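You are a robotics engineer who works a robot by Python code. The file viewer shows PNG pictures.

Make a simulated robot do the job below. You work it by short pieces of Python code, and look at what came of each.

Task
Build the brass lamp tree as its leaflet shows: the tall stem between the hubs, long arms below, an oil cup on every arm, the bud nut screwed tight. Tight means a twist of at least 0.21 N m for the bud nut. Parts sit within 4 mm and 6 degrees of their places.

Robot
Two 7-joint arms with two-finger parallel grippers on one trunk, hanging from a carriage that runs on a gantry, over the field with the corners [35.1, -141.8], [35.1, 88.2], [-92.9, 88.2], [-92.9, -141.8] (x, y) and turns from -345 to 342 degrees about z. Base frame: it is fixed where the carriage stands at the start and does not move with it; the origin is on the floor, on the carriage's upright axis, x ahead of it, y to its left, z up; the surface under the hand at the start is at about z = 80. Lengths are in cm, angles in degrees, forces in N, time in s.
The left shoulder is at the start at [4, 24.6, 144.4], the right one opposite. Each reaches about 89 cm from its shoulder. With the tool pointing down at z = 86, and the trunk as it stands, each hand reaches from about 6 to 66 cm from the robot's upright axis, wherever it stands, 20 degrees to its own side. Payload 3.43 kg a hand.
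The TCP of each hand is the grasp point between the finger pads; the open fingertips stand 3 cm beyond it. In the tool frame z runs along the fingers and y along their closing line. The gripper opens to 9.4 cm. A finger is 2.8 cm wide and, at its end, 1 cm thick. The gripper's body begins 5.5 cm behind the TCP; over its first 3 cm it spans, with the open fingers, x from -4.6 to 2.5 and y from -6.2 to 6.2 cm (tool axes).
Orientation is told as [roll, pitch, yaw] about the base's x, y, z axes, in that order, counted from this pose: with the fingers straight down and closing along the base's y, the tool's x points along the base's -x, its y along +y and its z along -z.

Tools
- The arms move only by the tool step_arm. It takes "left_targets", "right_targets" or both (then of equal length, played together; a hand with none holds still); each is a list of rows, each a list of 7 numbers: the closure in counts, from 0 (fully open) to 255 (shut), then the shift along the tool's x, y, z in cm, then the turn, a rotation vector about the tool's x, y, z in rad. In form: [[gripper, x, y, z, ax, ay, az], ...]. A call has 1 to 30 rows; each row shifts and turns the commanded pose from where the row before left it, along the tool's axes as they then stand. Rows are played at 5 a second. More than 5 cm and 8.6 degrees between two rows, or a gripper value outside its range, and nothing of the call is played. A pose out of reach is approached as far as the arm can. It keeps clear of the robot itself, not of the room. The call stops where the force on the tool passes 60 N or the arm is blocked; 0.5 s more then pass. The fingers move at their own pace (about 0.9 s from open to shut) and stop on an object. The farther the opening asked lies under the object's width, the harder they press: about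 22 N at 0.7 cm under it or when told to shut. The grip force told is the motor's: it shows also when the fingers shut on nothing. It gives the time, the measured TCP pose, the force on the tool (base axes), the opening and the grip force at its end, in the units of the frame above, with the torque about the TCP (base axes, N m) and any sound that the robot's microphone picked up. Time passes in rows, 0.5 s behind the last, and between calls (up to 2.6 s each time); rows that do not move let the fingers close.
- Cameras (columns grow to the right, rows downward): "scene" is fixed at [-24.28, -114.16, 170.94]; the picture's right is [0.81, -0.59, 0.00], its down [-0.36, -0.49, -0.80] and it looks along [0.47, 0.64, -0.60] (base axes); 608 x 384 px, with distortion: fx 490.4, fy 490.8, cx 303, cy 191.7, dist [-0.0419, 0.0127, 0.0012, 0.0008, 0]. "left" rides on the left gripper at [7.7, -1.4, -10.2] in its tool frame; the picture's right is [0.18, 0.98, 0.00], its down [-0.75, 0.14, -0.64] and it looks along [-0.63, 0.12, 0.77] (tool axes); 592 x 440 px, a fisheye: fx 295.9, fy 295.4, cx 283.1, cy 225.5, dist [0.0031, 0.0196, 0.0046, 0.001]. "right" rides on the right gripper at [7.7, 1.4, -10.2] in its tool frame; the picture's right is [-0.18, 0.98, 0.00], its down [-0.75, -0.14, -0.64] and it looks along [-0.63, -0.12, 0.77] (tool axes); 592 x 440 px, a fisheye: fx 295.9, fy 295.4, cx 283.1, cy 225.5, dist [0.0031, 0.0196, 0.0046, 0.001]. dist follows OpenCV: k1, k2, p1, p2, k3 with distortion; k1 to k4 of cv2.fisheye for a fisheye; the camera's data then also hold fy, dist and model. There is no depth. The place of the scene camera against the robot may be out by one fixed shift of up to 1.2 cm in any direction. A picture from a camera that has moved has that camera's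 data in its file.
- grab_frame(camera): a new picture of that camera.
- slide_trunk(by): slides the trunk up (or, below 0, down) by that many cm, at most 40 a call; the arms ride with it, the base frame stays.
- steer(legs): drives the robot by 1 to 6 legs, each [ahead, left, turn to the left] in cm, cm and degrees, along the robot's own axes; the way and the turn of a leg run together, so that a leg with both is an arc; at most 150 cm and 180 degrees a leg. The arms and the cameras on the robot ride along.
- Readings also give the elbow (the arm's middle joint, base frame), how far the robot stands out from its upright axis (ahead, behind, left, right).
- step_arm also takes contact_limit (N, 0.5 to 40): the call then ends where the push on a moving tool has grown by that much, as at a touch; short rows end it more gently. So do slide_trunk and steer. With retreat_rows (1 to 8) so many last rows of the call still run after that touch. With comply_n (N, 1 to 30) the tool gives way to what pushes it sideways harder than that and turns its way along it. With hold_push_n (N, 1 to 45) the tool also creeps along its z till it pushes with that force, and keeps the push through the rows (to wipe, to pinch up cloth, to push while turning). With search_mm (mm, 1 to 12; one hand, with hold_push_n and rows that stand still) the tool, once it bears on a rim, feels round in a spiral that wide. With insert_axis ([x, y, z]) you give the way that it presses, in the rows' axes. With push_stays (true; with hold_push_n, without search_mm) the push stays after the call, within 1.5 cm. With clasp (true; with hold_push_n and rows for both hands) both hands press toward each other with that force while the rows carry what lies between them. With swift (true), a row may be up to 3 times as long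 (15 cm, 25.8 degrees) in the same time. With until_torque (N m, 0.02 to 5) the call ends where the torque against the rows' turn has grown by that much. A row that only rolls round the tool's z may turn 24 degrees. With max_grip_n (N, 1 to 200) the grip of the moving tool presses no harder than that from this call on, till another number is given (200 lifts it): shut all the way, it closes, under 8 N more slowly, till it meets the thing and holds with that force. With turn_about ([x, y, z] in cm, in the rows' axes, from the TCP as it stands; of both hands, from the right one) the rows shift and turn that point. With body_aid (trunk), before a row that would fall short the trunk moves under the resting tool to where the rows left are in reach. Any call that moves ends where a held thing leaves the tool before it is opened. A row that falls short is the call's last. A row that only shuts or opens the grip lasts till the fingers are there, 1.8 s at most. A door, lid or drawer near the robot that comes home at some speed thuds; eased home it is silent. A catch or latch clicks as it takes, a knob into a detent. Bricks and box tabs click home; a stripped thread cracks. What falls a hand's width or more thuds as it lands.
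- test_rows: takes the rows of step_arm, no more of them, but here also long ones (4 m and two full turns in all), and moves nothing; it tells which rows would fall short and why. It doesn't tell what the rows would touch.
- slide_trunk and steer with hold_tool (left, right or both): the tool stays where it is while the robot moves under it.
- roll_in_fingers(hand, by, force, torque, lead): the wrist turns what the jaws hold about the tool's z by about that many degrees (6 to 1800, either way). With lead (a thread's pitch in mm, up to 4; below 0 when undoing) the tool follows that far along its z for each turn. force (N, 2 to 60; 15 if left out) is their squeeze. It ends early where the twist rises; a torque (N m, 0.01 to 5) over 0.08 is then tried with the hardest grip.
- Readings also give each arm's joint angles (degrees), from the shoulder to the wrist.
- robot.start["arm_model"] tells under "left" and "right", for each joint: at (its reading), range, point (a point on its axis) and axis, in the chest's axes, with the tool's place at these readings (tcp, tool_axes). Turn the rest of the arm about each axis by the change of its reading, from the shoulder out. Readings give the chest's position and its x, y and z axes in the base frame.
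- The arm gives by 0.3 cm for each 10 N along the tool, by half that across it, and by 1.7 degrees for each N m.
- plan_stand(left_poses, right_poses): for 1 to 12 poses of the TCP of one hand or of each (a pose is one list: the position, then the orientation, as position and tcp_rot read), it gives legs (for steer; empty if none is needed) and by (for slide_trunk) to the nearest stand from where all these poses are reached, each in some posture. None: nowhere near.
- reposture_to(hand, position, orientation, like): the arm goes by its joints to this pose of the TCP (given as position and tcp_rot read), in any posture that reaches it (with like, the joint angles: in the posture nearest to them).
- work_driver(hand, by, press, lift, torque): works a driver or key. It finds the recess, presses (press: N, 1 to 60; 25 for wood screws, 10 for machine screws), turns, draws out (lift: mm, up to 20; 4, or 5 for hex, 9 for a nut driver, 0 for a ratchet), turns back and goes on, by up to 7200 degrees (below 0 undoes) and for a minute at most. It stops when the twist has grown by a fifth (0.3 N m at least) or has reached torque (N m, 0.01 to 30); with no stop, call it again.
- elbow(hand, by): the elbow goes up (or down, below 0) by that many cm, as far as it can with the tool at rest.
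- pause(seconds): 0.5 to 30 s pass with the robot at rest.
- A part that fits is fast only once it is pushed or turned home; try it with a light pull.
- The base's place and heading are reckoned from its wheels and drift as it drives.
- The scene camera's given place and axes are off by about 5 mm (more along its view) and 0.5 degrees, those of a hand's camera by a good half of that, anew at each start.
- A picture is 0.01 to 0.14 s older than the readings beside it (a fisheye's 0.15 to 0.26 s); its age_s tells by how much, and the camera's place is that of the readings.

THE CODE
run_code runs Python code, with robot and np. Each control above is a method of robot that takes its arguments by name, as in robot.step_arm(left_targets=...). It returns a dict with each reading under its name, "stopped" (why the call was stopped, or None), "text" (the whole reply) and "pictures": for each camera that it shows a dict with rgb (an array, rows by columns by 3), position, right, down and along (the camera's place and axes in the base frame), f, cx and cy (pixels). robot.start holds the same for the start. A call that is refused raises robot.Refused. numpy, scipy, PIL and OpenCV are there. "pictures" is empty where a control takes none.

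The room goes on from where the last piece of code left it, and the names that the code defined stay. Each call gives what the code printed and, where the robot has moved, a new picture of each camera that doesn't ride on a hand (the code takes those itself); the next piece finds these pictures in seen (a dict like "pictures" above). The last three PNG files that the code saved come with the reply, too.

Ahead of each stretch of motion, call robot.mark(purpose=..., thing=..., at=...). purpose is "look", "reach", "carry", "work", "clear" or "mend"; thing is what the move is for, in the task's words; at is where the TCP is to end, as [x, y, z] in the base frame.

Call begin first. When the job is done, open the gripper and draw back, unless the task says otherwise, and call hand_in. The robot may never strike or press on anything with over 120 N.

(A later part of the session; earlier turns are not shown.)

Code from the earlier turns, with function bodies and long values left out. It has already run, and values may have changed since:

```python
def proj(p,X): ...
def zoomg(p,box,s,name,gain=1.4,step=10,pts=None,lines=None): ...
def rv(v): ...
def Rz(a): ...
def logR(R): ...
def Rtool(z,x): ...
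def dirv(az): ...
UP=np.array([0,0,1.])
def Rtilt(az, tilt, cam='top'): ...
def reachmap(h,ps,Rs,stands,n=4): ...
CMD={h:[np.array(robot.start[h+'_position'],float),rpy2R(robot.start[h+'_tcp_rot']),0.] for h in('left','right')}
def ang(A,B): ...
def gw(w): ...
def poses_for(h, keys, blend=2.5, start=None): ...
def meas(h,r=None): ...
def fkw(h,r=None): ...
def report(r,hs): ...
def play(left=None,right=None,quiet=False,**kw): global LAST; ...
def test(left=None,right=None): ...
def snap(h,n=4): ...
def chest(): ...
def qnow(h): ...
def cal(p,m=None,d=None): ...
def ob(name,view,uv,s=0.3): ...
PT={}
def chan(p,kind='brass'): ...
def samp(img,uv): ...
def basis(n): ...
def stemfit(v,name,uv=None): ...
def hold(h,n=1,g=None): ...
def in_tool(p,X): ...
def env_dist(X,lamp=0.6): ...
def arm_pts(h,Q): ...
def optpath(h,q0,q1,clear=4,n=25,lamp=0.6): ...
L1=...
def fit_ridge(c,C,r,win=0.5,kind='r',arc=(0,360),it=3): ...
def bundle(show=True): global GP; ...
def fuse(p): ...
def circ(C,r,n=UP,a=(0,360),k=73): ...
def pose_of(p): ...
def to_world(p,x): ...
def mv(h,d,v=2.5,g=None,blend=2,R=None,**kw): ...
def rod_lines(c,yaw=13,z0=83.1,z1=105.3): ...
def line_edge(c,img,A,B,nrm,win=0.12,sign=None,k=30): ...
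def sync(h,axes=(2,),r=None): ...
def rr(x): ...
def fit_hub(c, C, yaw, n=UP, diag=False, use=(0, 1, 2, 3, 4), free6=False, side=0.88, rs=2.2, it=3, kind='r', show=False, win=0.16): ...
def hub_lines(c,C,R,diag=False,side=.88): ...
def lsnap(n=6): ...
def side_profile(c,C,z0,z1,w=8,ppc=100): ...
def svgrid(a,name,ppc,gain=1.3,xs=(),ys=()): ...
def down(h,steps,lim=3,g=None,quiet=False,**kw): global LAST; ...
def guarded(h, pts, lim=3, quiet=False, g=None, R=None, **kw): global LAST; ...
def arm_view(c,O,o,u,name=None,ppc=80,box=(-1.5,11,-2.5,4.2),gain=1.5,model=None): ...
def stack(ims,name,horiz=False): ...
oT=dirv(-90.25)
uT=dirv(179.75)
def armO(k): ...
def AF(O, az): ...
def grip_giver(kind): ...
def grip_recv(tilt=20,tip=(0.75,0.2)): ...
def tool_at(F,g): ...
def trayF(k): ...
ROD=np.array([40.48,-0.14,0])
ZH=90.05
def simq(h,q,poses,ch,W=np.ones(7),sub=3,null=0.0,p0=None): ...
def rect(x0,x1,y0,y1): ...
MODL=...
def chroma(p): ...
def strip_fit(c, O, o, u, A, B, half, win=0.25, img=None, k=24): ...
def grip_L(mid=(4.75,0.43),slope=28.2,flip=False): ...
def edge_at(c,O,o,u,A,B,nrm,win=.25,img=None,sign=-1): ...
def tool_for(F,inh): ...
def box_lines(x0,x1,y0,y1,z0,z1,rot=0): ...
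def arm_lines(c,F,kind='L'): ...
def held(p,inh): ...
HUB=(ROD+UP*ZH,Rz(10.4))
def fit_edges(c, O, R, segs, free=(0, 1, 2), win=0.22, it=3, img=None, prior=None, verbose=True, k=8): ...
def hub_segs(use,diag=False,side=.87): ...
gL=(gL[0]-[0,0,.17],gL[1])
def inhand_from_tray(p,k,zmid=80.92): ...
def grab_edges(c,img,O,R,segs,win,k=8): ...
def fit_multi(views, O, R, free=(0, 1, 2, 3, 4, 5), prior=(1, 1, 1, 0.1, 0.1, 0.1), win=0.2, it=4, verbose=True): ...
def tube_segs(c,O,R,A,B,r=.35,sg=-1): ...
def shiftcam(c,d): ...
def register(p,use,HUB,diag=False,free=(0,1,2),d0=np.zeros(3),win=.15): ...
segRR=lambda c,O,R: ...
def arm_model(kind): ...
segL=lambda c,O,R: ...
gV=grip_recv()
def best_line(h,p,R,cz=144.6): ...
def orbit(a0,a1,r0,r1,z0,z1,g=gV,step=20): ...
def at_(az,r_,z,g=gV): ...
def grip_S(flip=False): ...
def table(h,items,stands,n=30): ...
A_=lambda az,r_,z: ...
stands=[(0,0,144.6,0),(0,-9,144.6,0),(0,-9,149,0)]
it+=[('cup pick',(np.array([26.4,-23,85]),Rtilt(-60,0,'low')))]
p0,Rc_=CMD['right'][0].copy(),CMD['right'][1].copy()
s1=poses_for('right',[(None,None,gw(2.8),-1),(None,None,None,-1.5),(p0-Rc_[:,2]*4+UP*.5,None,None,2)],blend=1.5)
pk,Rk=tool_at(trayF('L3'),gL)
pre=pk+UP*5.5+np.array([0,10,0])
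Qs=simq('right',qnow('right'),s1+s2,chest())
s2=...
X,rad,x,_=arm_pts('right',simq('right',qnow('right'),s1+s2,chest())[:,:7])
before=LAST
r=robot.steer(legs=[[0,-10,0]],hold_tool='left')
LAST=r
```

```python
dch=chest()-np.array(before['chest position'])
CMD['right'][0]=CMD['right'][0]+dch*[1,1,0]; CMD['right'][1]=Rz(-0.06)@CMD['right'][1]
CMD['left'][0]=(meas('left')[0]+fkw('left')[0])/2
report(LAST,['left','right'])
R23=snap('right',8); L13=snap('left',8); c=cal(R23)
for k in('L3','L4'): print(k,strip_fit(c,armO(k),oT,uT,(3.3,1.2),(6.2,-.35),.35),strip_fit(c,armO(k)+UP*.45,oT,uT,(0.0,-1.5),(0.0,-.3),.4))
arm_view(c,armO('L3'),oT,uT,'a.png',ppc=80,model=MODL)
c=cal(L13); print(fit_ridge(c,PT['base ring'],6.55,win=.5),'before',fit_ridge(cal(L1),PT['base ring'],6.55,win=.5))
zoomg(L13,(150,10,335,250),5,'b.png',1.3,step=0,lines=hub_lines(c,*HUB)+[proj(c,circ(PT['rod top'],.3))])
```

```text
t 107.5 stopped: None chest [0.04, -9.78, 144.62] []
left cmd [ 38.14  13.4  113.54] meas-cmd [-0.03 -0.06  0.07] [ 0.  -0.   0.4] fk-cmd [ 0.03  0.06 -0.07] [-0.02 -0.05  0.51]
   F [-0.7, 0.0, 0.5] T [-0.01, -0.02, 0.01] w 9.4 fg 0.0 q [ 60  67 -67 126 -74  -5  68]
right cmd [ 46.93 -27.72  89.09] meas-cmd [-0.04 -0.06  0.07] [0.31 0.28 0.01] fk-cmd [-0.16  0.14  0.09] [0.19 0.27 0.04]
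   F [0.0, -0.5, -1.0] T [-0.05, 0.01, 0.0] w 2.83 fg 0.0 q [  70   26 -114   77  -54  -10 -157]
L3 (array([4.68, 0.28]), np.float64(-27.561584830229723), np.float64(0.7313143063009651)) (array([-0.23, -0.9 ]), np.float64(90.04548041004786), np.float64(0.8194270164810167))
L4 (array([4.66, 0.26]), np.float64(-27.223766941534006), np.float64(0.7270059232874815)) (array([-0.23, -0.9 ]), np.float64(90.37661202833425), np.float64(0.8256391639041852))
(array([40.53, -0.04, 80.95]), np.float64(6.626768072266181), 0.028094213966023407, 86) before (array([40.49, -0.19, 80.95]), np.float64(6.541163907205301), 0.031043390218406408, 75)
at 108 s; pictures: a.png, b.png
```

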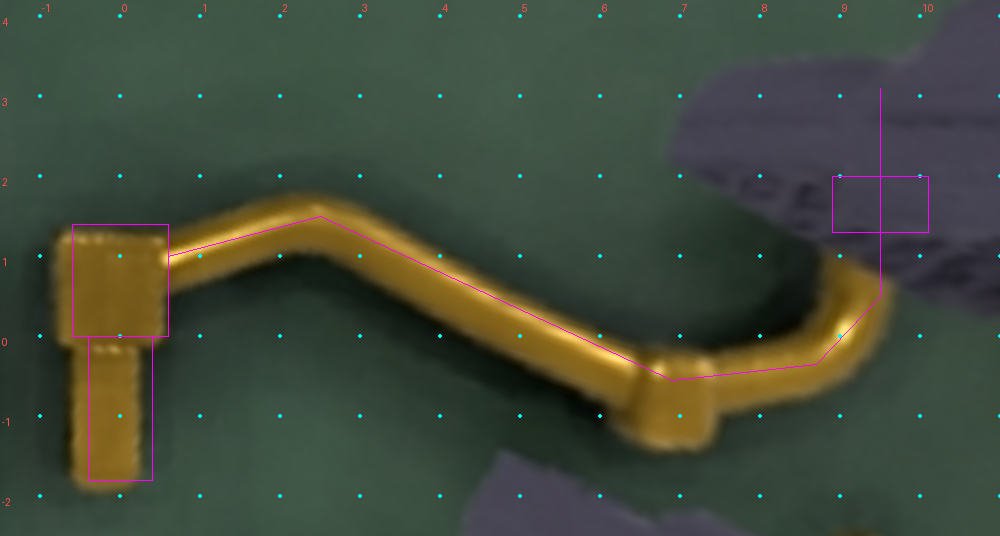

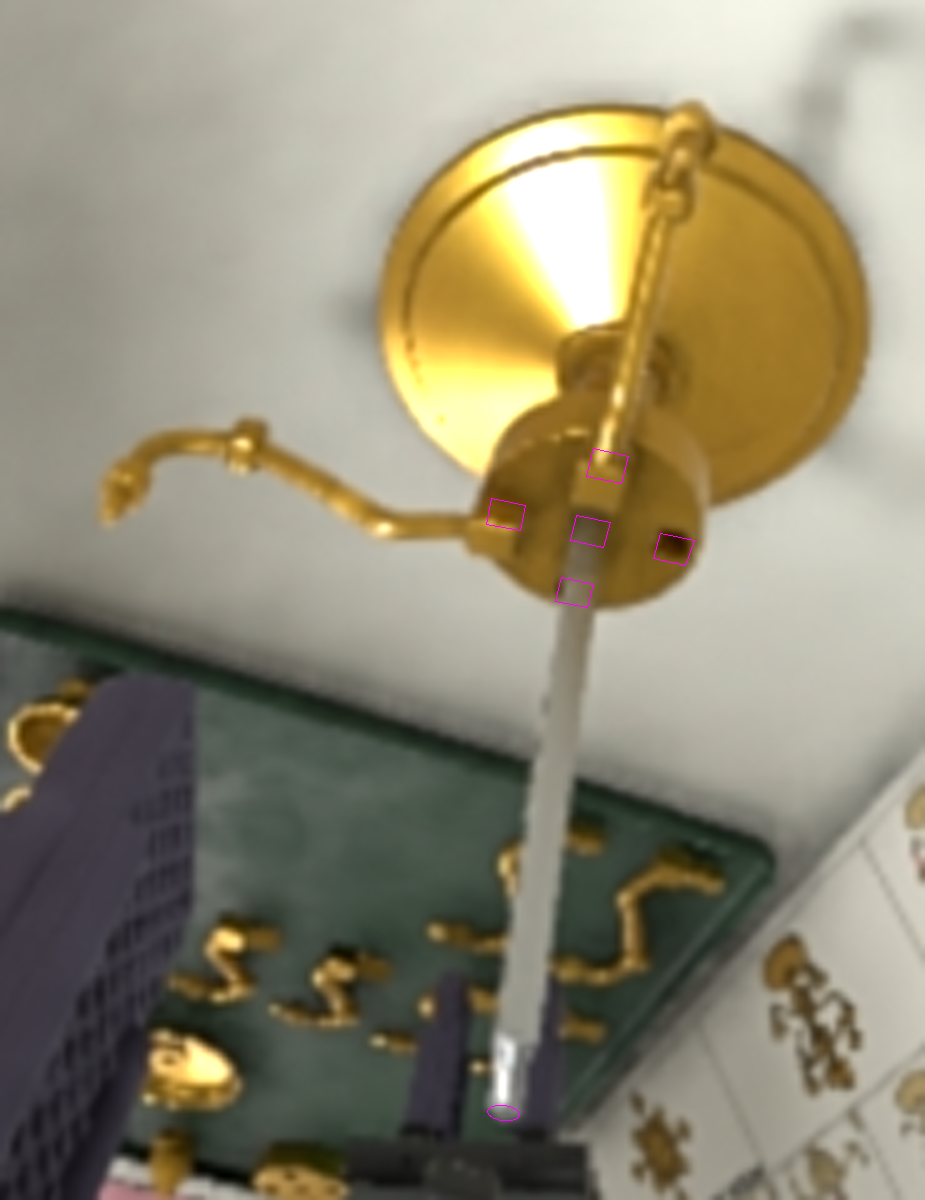

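```python
ROD=ROD+np.array([.03,.13,0]); HUB=(ROD+UP*ZH,Rz(10.4))
for k in PT: PT[k]=PT[k]+np.array([.03,.18,0])
gl=grip_L((4.72,0.39),28.0); gl=(gl[0]-[0,0,.15],gl[1]); pk,Rk=tool_at(trayF('L3'),gl)
r=play(right=poses_for('right',[(pk+UP*1.2,Rk,gw(2.6),2),(pk,None,None,0.8)],blend=1.5))
r=play(right=hold('right',2,255))
R24=snap('right',6); INH=inhand_from_tray(R24,'L3'); print(INH[0])
HF=A_(135,7,101.5); ph,Rh_=tool_for(HF,INH); pv,Rv=tool_at(HF,gV)
sr=poses_for('right',[(pk+UP*5,None,None,2.2),([31,-17,100],Rtilt(75,55),None),(ph-Rh_[:,2]*6+dirv(135)*1.5,Rh_,None),(ph,Rh_,None,2.5)],blend=2)
sl=poses_for('left',[(None,None,None,-8),(pv-Rv[:,2]*6,Rv,gw(3.6),2,4)],blend=2)
X,rad,x,_=arm_pts('right',simq('right',qnow('right'),sr,chest())[:,:7]); print((env_dist(X,3)-rad).min(1).round(1))
t=test(left=sl,right=sr); print(len(sr),len(sl),ph,pv)
k=[(pv,Rv,None)]+orbit(135,10.4,7,3,101.5,96)+[at_(10.4,2.2,93),at_(10.4,2.2,90)]; test(left=sl+poses_for('left',k,start=sl[-1]))
k=[(pv,Rv,None)]+orbit(135,-79.6,7,3,101.5,96)+[at_(-79.6,2.2,93),at_(-79.6,2.2,90)]; test(left=sl+poses_for('left',k,start=sl[-1]))
```

```text
t 109.0 stopped: None chest [0.04, -9.82, 144.61] []
right cmd [ 46.89 -27.7   83.57] meas-cmd [-0.16  0.11  0.26] [ 0.04  0.36 -0.25] fk-cmd [-0.08  0.04  0.11] [ 0.07  0.32 -0.26]
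   F [1.2, 0.1, -0.5] T [-0.03, 0.02, -0.04] w 2.6 fg 0.0 q [  64   21 -116   65  -49   -8 -160]
t 110.2 stopped: None chest [0.04, -9.82, 144.61] []
right cmd [ 46.89 -27.7   83.57] meas-cmd [-0.17  0.11  0.26] [ 0.04  0.36 -0.25] fk-cmd [-0.13  0.1   0.12] [ 0.13  0.36 -0.19]
   F [-0.1, -0.1, -0.6] T [-0.02, 0.01, 0.01] w 0.63 fg 21.8 q [  64   21 -116   65  -49   -8 -160]
peg [ 0.18 -0.9 ] 90.26 0.81 -1.83
[3.72 2.63 2.73]
[-0.4  1.2  3.2  4.8  6.1  7.4  8.7 10.2 11.7 13.3 12.6 11.7 10.5  9.1  7.8  6.7  5.8  5.2  5.   5.2  5.9  6.7  6.6  5.5  4.8  4.7]
test n=26: every row is in reach
26 18 [ 30.43   6.21 102.05] [ 34.3    6.2  104.52]
test n=39: every row is in reach
test n=51: every row is in reach
at 110 s; pictures: scene
```

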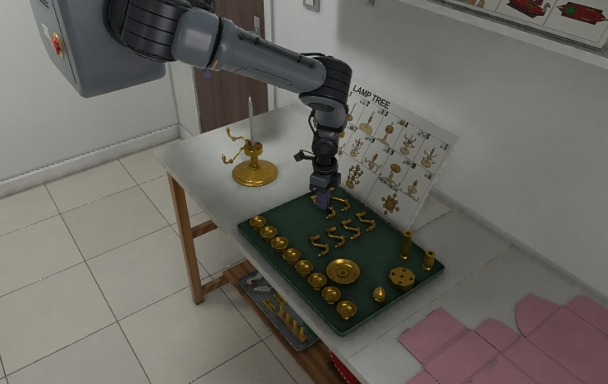

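```python
robot.mark(purpose='carry',thing='long arm',at=list(ph))
r=play(left=sl,right=sr)
R25=snap('right',8); L14=snap('left',8); F=held(R25,INH); print(F[0],HF[0])
c=cal(R25); zoomg(R25,(200,0,420,230),4,'a.png',1.3,step=10,lines=arm_lines(c,F))
c=cal(L14); zoomg(L14,(170,0,400,280),4,'b.png',1.3,step=10,lines=arm_lines(c,F)+hub_lines(c,*HUB))
```

```text
t 115.8 stopped: None chest [0.04, -9.82, 144.59] []
left cmd [ 32.85   7.65 110.16] meas-cmd [-0.01 -0.32 -0.16] [-0.14 -0.14  0.3 ] fk-cmd [ 0.01 -0.18 -0.09] [-0.17 -0.08  0.27]
   F [0.8, 0.8, 0.0] T [0.01, -0.02, 0.02] w 3.59 fg 0.1 q [ 55  58 -73 139 -75 -32 115]
right cmd [ 30.43   6.21 102.05] meas-cmd [-0.09 -0.17  0.34] [-0.03  0.3   0.11] fk-cmd [ 0.01 -0.02  0.33] [-0.04  0.24  0.08]
   F [-0.3, -0.3, -1.0] T [0.0, 0.02, -0.03] w 0.63 fg 22.5 q [   7   14  -86   92   41    3 -104]
[ 35.57   4.82 101.77] [ 35.56   4.94 101.5 ]
at 116 s; pictures: scene, a.png, b.png
```

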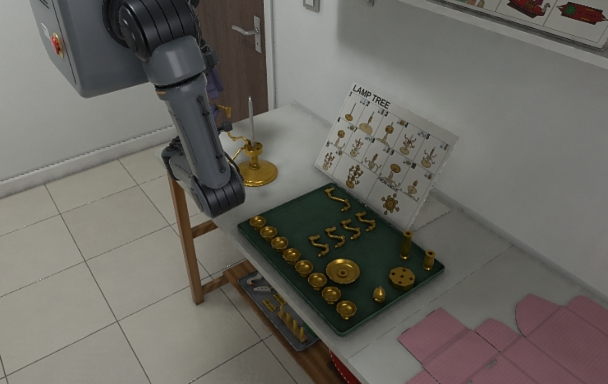

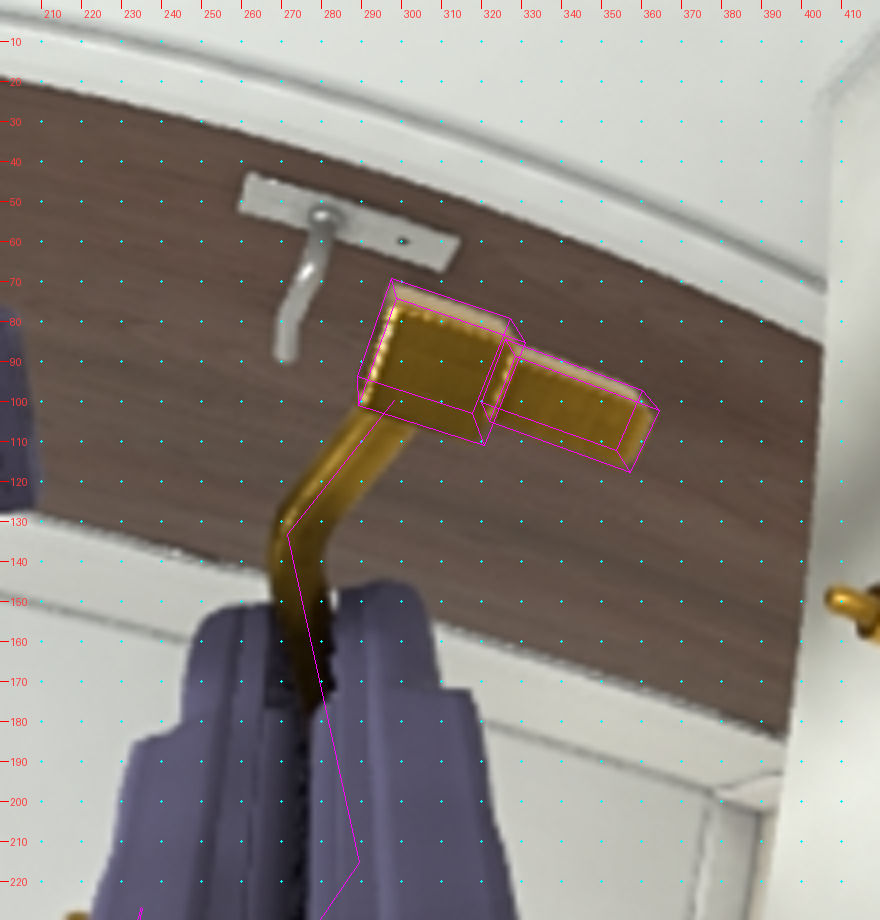

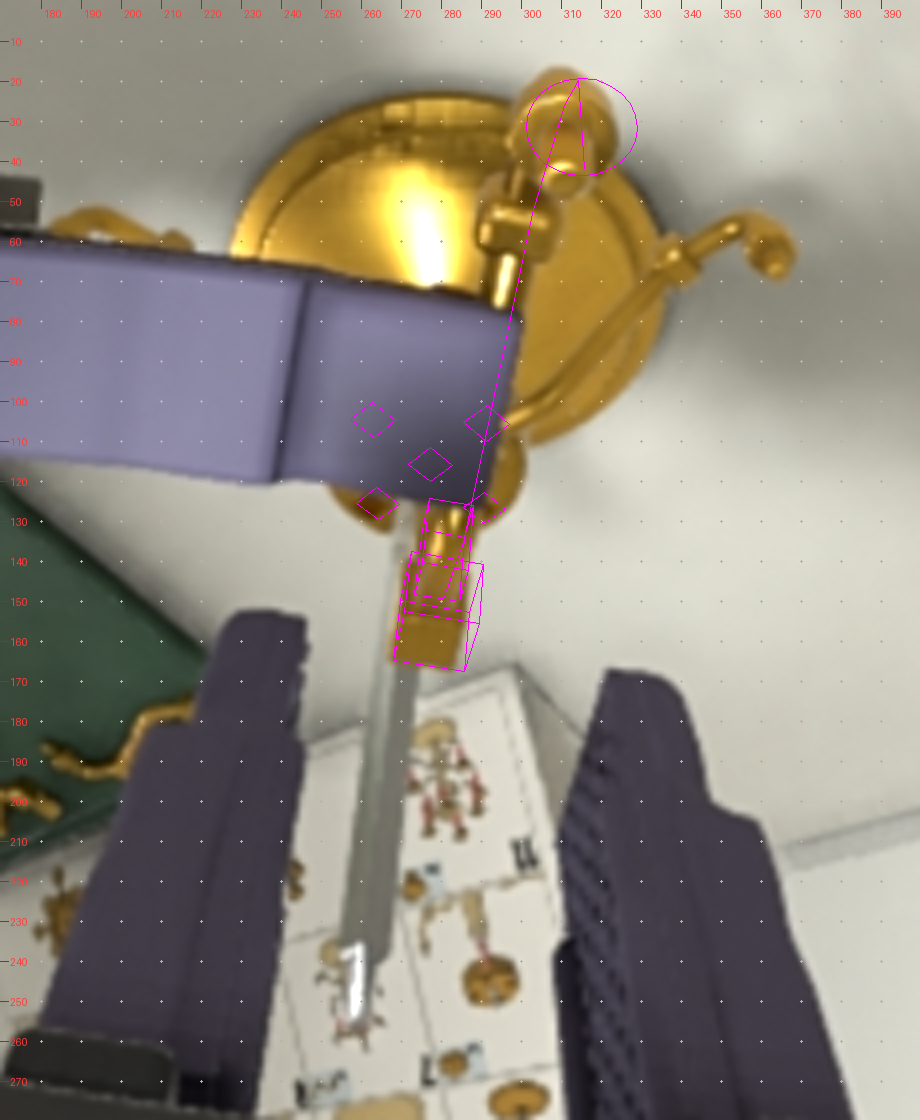

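```python
def resync(h,gp=0.7,gr=0.5):
    pm,Rm=meas(h); pf,Rf=fkw(h); CMD[h][0]=CMD[h][0]+gp*((pm+pf)/2-CMD[h][0]); CMD[h][1]=rv(gr*(logR(Rm@CMD[h][1].T)+logR(Rf@CMD[h][1].T))/2)@CMD[h][1]
resync('left',.9,.7); resync('right',.9,.7)
F2=(F[0]-F[1][:,2]*0.1,F[1]); pv,Rv=tool_at(F2,grip_recv(20,(0.65,0.25)))
robot.mark(purpose='reach',thing='long arm',at=list(pv))
r=play(left=poses_for('left',[(pv-Rv[:,2]*1.5,Rv,gw(3.2),2.2),(pv,None,None,1)],blend=1.5))
R26=snap('right',6); L15=snap('left',6); F=held(R26,INH)
def finger_lines(c,p,w):
    t,R=pose_of(p); return [proj(c,t+np.array([[-1.4,s*w/2,-1],[-1.4,s*w/2,3],[1.4,s*w/2,3],[1.4,s*w/2,-1]])@R.T) for s in(-1,1)]
c=cal(R26); zoomg(R26,(200,0,420,230),4,'a.png',1.3,step=10,lines=arm_lines(c,F)+finger_lines(c,L15,3.2))
c=cal(L15); zoomg(L15,(170,0,400,280),4,'b.png',1.3,step=10,lines=arm_lines(c,F))
```

```text
t 117.2 stopped: None chest [-0.02, -9.9, 144.51] []
left cmd [ 34.33   5.94 104.84] meas-cmd [ 0.03  0.01 -0.08] [ 0.   -0.33  0.2 ] fk-cmd [ 0.    0.08 -0.07] [-0.02 -0.33  0.33]
   F [-0.4, 0.3, -0.9] T [0.0, 0.03, -0.01] w 3.18 fg 0.0 q [ 50  55 -77 130 -66 -37 105]
at 117 s; pictures: scene, a.png, b.png
```

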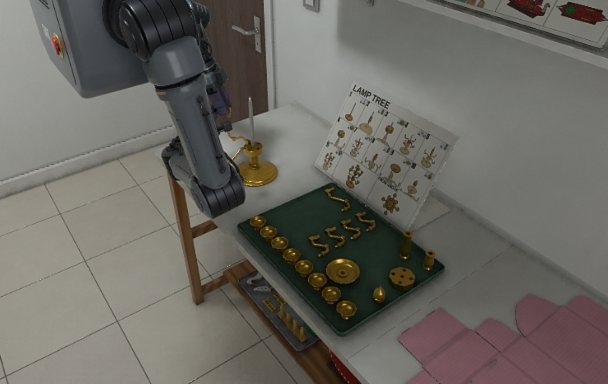

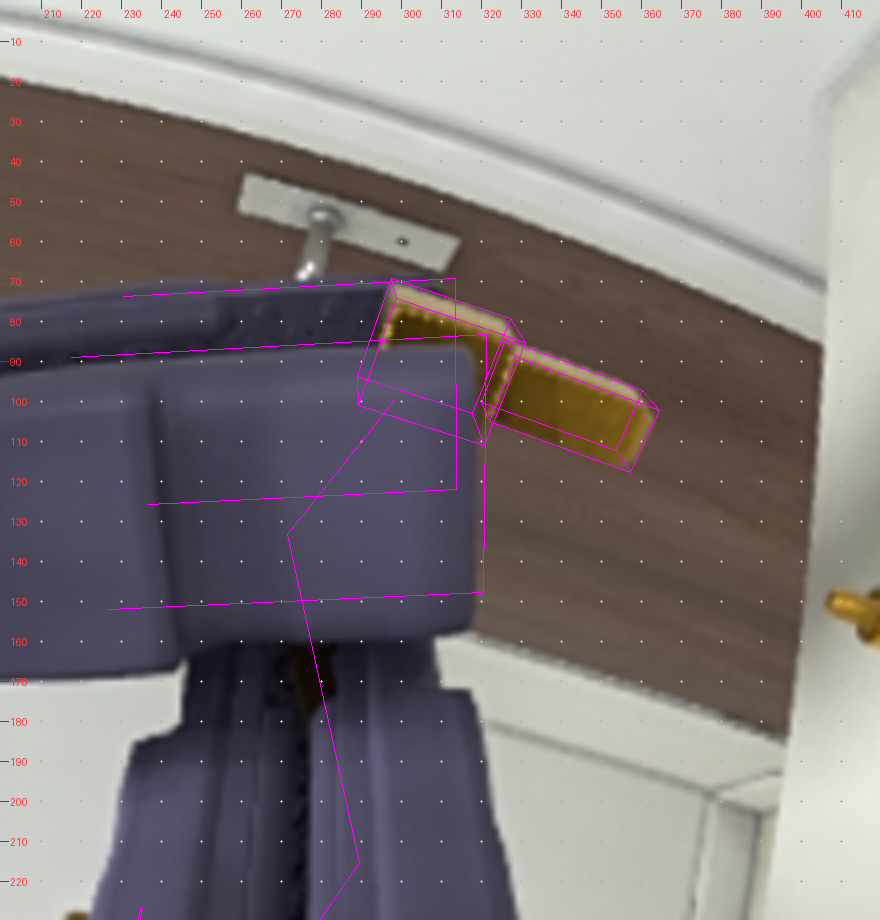

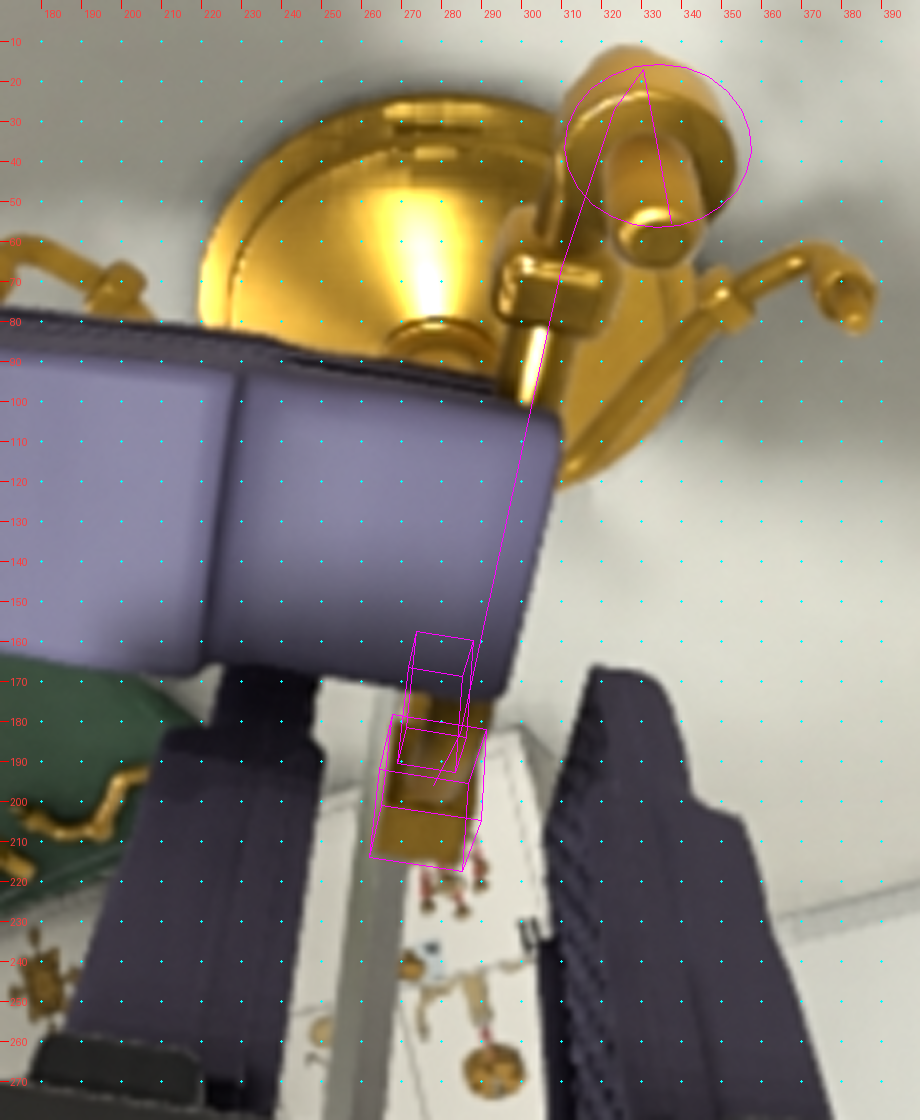

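```python
print('block in left tool',in_tool(L15,F[0]+F[1]@np.array([0,.7,0])))
r=play(left=hold('left',1,255)); print(r['right_ft_force'],r['right_ft_torque'])
robot.mark(purpose='clear',thing='long arm',at=list(CMD['right'][0]))
r=play(right=hold('right',1,gw(2.4))); print(r['left_ft_force'],r['left_grip_width'])
R27=snap('right',8); L16=snap('left',8); F=held(R27,INH)
c=cal(R27); zoomg(R27,(200,0,420,230),4,'a.png',1.3,step=10,lines=arm_lines(c,F)+finger_lines(c,L16,1.24))
c=cal(L16); zoomg(L16,(170,0,400,280),4,'b.png',1.3,step=10,lines=arm_lines(c,F))
```

```text
block in left tool [-0.75 -0.01  2.66]
t 118.2 stopped: None chest [-0.02, -9.9, 144.5] []
left cmd [ 34.33   5.94 104.84] meas-cmd [ 0.04  0.01 -0.07] [0.22 0.16 0.24] fk-cmd [ 0.06  0.1  -0.03] [ 0.31 -0.01  0.35]
   F [0.5, -0.4, 0.4] T [-0.01, -0.01, 0.01] w 1.13 fg 21.8 q [ 51  55 -77 130 -67 -37 106]
[0.1, -0.1, -0.3] [-0.02, 0.01, 0.01]
t 119.0 stopped: None chest [-0.02, -9.9, 144.5] []
right cmd [ 30.39   6.12 102.35] meas-cmd [-0.1  -0.08  0.06] [-0.01 -0.02 -0.01] fk-cmd [-0.03 -0.04  0.08] [-0.03 -0.04  0.02]
   F [0.1, -0.4, -0.2] T [0.01, -0.04, 0.02] w 2.43 fg 0.0 q [   7   14  -86   93   41    3 -104]
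[0.1, -0.1, -0.3] 1.13
at 119 s; pictures: scene, a.png, b.png
```

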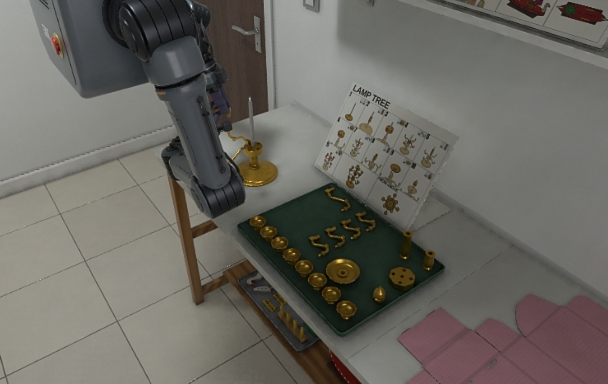

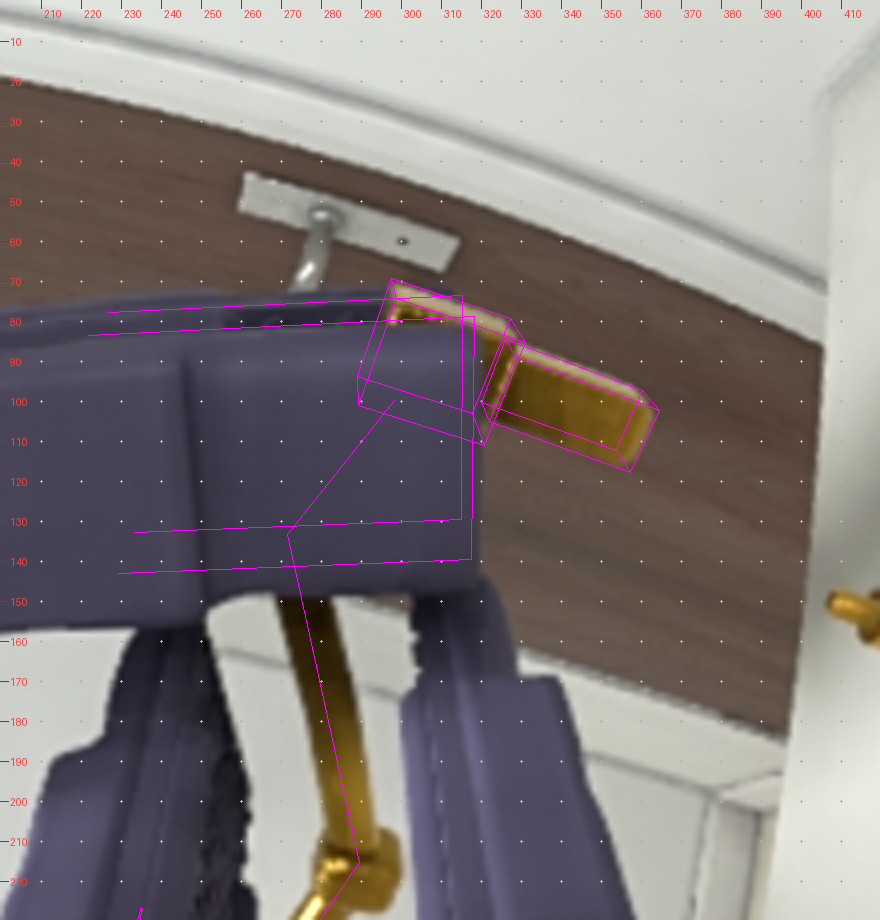

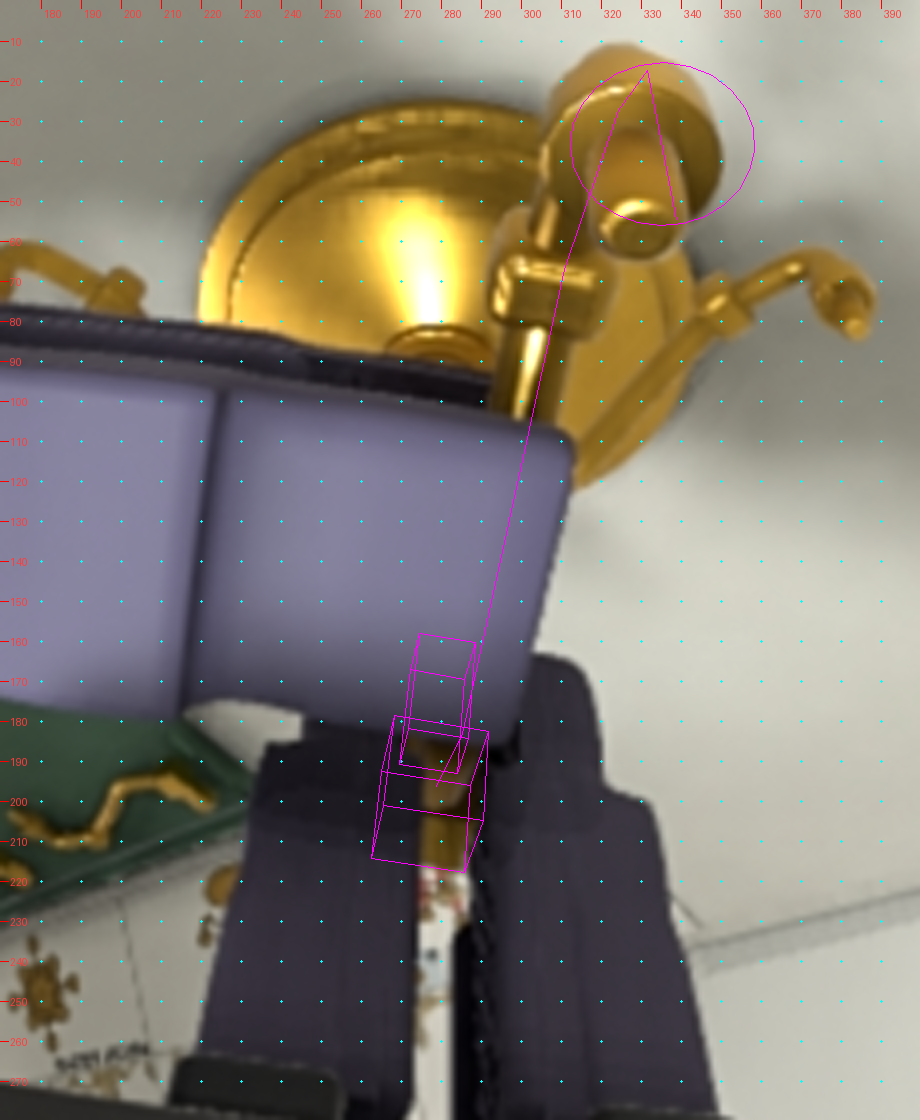

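```python
def inh_left(p,F):
    t,R=pose_of(p); O=R.T@(F[0]-t); M=R.T@F[1]; n=np.array([0,np.sign(M[1,2]),0]); u=M[:,1]*[1,0,1]; u/=np.linalg.norm(u); O[1]=0
    return O,np.c_[np.cross(u,n),u,n]
INL=inh_left(L16,F); print(INL)
resync('left');resync('right')
def orbitL(a0,a1,r0,r1,z0,z1,inh,step=20):
    n=max(1,int(np.ceil(abs(a1-a0)/step))); return [(*tool_for(A_(a0+(a1-a0)*i/n,r0+(r1-r0)*i/n,z0+(z1-z0)*i/n),inh),None) for i in range(1,n+1)]
p0,Rc_=CMD['right'][0].copy(),CMD['right'][1].copy()
sr=poses_for('right',[(p0-Rc_[:,2]*4,None,None,2),([27,-9,102],Rtilt(65,75)@Rz(-25),gw(2.8)),([38,-17,96],Rtilt(90,65),None)],blend=2)
sl=poses_for('left',[(None,None,None,-3)]+orbitL(135,100,7,6,101.8,100,INL)+orbitL(100,10.4,6,2.8,100,94,INL)+[(*tool_for(A_(10.4,2.2,ZH+1.72+0.8),INL),None,0.8)],blend=2)
print(ang(Rc_,Rtilt(65,75)@Rz(-25)),ang(Rc_,Rtilt(65,75)@Rz(25)),len(sr),len(sl))
X,rad,x,_=arm_pts('right',simq('right',qnow('right'),sr,chest())[:,:7]); print((env_dist(X,3)-rad).min(1).round(1))
Qs=simq('left',qnow('left'),sl,chest()); X,rad,x,_=arm_pts('left',Qs[:,:7]); print((env_dist(X)-rad)[:,2:].min(1).round(1),Qs[-1].round())
t=test(left=sl,right=sr)
```

```text
(array([-0.54,  0.  ,  3.33]), array([[ 0.94, -0.34,  0.  ],
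       [ 0.  , -0.  ,  1.  ],
       [-0.34, -0.94,  0.  ]]))
92.31896386054063 46.54882458932058 20 23
[ 4.7  4.8  5.   4.8  4.2  3.8  3.6  3.6  3.7  4.   4.4  4.8  5.4  6.   6.2  6.2  6.8  8.1  9.4 10. ]
[7.1 7.1 7.1 7.  6.7 6.3 5.9 5.4 5.  4.5 4.1 3.6 3.3 3.  2.7 2.4 2.1 1.9 1.6 1.3 1.1 0.8 0.8] [  69.   16. -100.   66.  -78.    5.  -30.    0.]
test n=23: every row is in reach
at 119 s; pictures: scene
```

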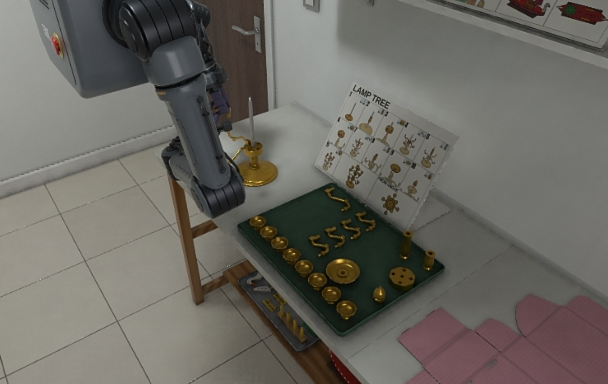

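```python
sr=poses_for('right',[(p0-Rc_[:,2]*4,None,None,2),([27,-9,102],Rtilt(65,78)@Rz(30),gw(2.8)),([38,-17,96],Rtilt(90,65),None)],blend=2)
X,rad,x,_=arm_pts('right',simq('right',qnow('right'),sr,chest())[:,:7]); print((env_dist(X,3)-rad).min(1).round(1), X[:,2:13,2].min(1).round())
t=test(left=sl,right=sr)
if 'every row' in t['text']:
    robot.mark(purpose='carry',thing='long arm',at=list(sl[-1][0]-UP*2.5))
    r=play(left=sl,right=sr)
    R28=snap('right',8); L17=snap('left',8); F=held(L17,INL); print(F[0])
    c=cal(L17); zoomg(L17,(220,100,350,230),8,'a.png',1.4,step=10,lines=arm_lines(c,F)+hub_lines(c,*HUB)+[proj(c,circ(HUB[0],2.92))])
    c=cal(R28); u,v=proj(c,HUB[0]).astype(int); print(u,v); zoomg(R28,(u-45,max(v-60,0),u+65,v+40),9,'b.png',1.4,step=10,lines=arm_lines(c,F)+hub_lines(c,*HUB))
    zoomg(L17,(220,100,350,230),8,'c.png',1.4,step=0)
```

```text
[ 4.7  4.8  4.9  4.6  4.5  5.   6.   7.   7.2  7.1  7.3  7.9  8.9  9.7 10. ] [96. 96. 96. 96. 96. 97. 97. 98. 98. 97. 96. 96. 95. 94. 94.]
test n=23: every row is in reach
t 124.1 stopped: None chest [-0.02, -9.9, 144.56] []
left cmd [44.28  0.68 95.53] meas-cmd [0.14 0.06 0.21] [-0.12  0.15  0.33] fk-cmd [0.09 0.01 0.15] [-0.18  0.16  0.34]
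   F [0.2, -0.2, -0.2] T [-0.03, 0.04, 0.02] w 1.13 fg 21.8 q [  75   15 -111   69  -70   13  -25]
right cmd [ 38. -17.  96.] meas-cmd [-0.09  0.08  0.02] [ 0.1 -0.  -0.3] fk-cmd [-0.11  0.14 -0.09] [ 0.03  0.05 -0.23]
   F [-0.7, 0.1, -0.6] T [0.01, 0.0, -0.02] w 2.74 fg 0.1 q [  51   46 -104   93   -8   26 -142]
[42.8   0.38 92.65]
304 73
at 124 s; pictures: scene, a.png, b.png, c.png
```

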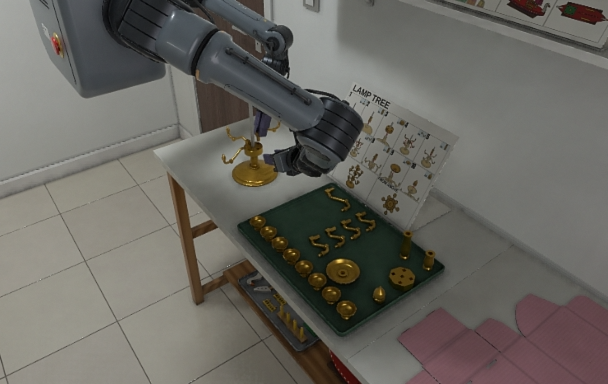

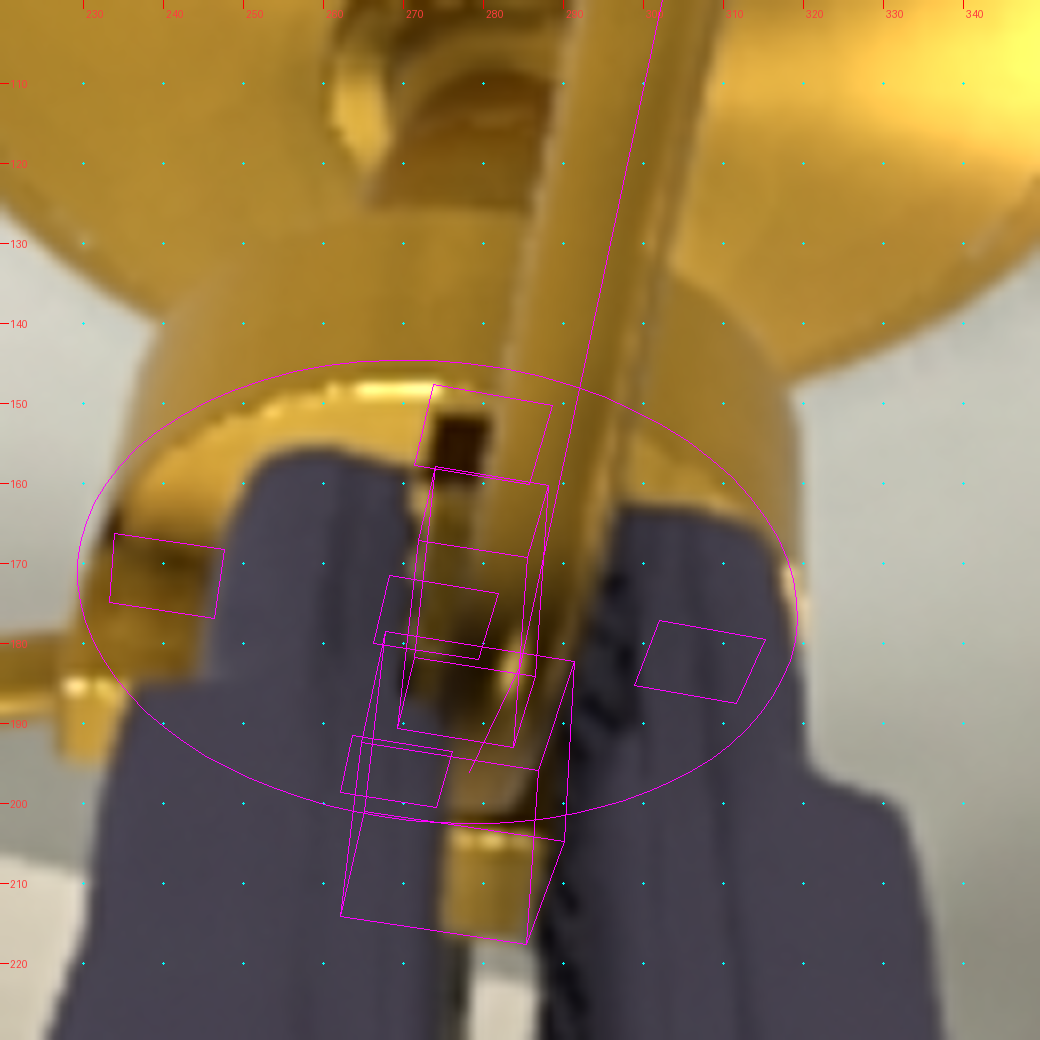

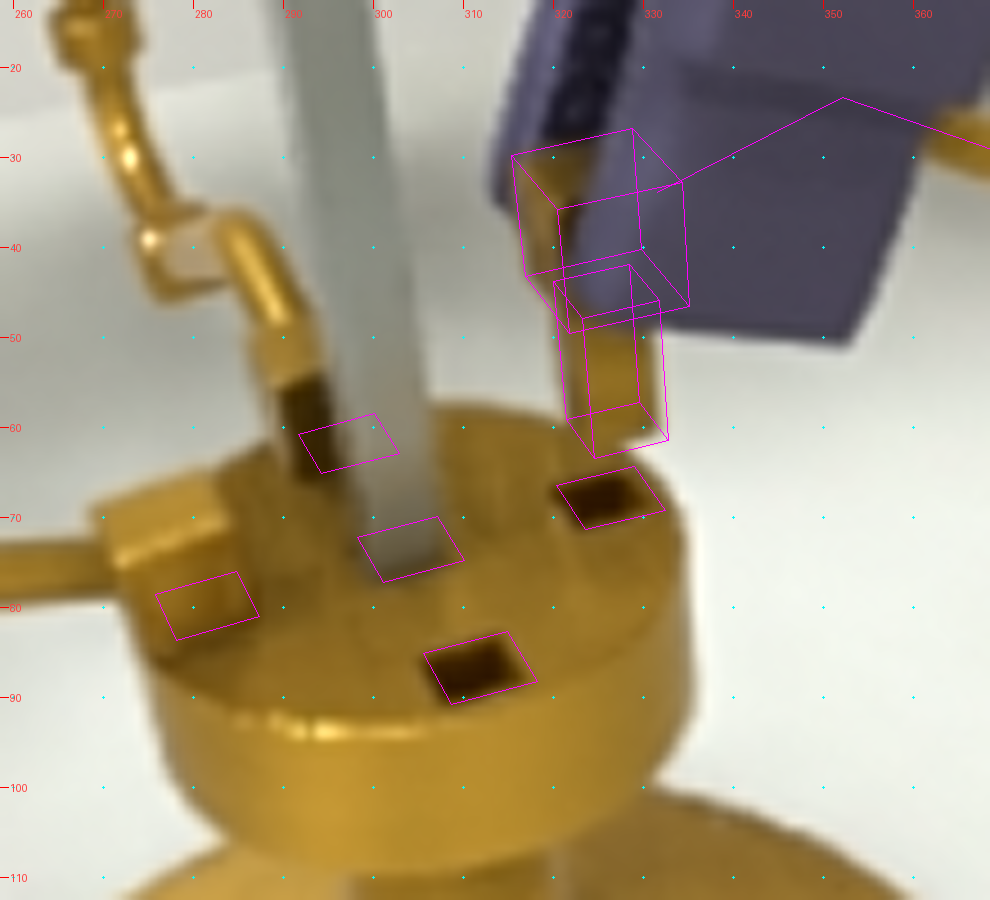

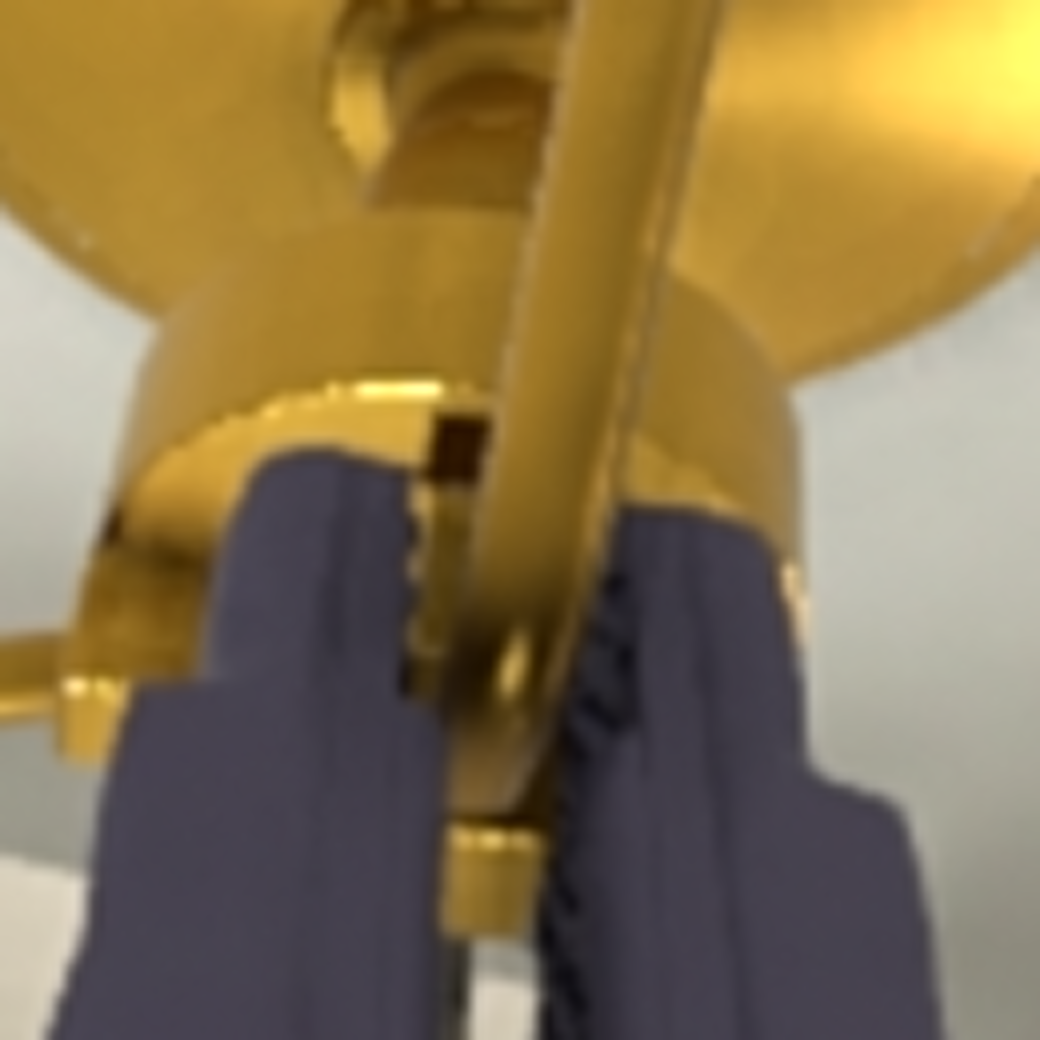

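```python
def cyl_segs(c,O,R,r,z0,z1,sg=-1):
    v=R.T@(c['position']-O); d=np.hypot(v[0],v[1]); a=np.arctan2(v[1],v[0]); b=np.arccos(r/d); out=[]
    for s in(1,-1):
        n=np.array([np.cos(a+s*b),np.sin(a+s*b),0]); out.append((n*r+[0,0,z0],n*r+[0,0,z1],n,sg))
    return out
def arc_segs(r,z,a0,a1,sg=-1,n=4,nz=0):
    A=np.linspace(a0,a1,n+1); return [(dirv(a)*r+[0,0,z],dirv(b)*r+[0,0,z],dirv((a+b)/2)+[0,0,nz],sg) for a,b in zip(A[:-1],A[1:])]
c=cal(R28); Oh,_=fit_edges(c,HUB[0],HUB[1],hub_segs((1,4)),win=.2,free=(0,1)); cR=shiftcam(c,HUB[0]-Oh)
c=cal(L17); img=chan(L17,'brass')
Ol,_=fit_multi([(c,img,lambda c,O,R:cyl_segs(c,O,R,2.92,-1.7,-.3)),(c,chan(L17,'r'),[((2.63,-.35,0),(2.63,-.05,0),(1,0,0),1),((1.95,-.43,0),(2.5,-.43,0),(0,-1,0),1),((2.63,.35,0),(2.63,.05,0),(1,0,0),1),((1.95,.43,0),(2.5,.43,0),(0,1,0),1)][2:]+[])],HUB[0]+UP*.25,HUB[1],free=(0,1,2),prior=(2,2,2,1,1,1))
print('left sees hub at',HUB[1].T@(Ol-HUB[0]))
A0=A_(10.4,2.2,ZH)
ims=[arm_view(cR,A0[0],A0[1][:,0],UP,box=(-2.5,3,-1,4.5),ppc=170,gain=1.5)]
stack(ims,'a.png')
zoomg(L17,(220,120,330,220),9,'b.png',1.4,step=0,lines=hub_lines(c,Ol,HUB[1])+[proj(c,circ(Ol,2.92)),proj(c,circ(Ol-UP*2,2.92))])
```

```text
fit shift [-0.1  0.   0.   0.   0.   0. ] bias -0.14 res 0.09 63
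fit [-0.09 -0.06 -0.1   0.    0.    0.  ] res 0.17
    [1.1, 0.0]
    [-0.0, 0.0]
left sees hub at [-0.09 -0.06  0.15]
at 124 s; pictures: a.png, b.png
```

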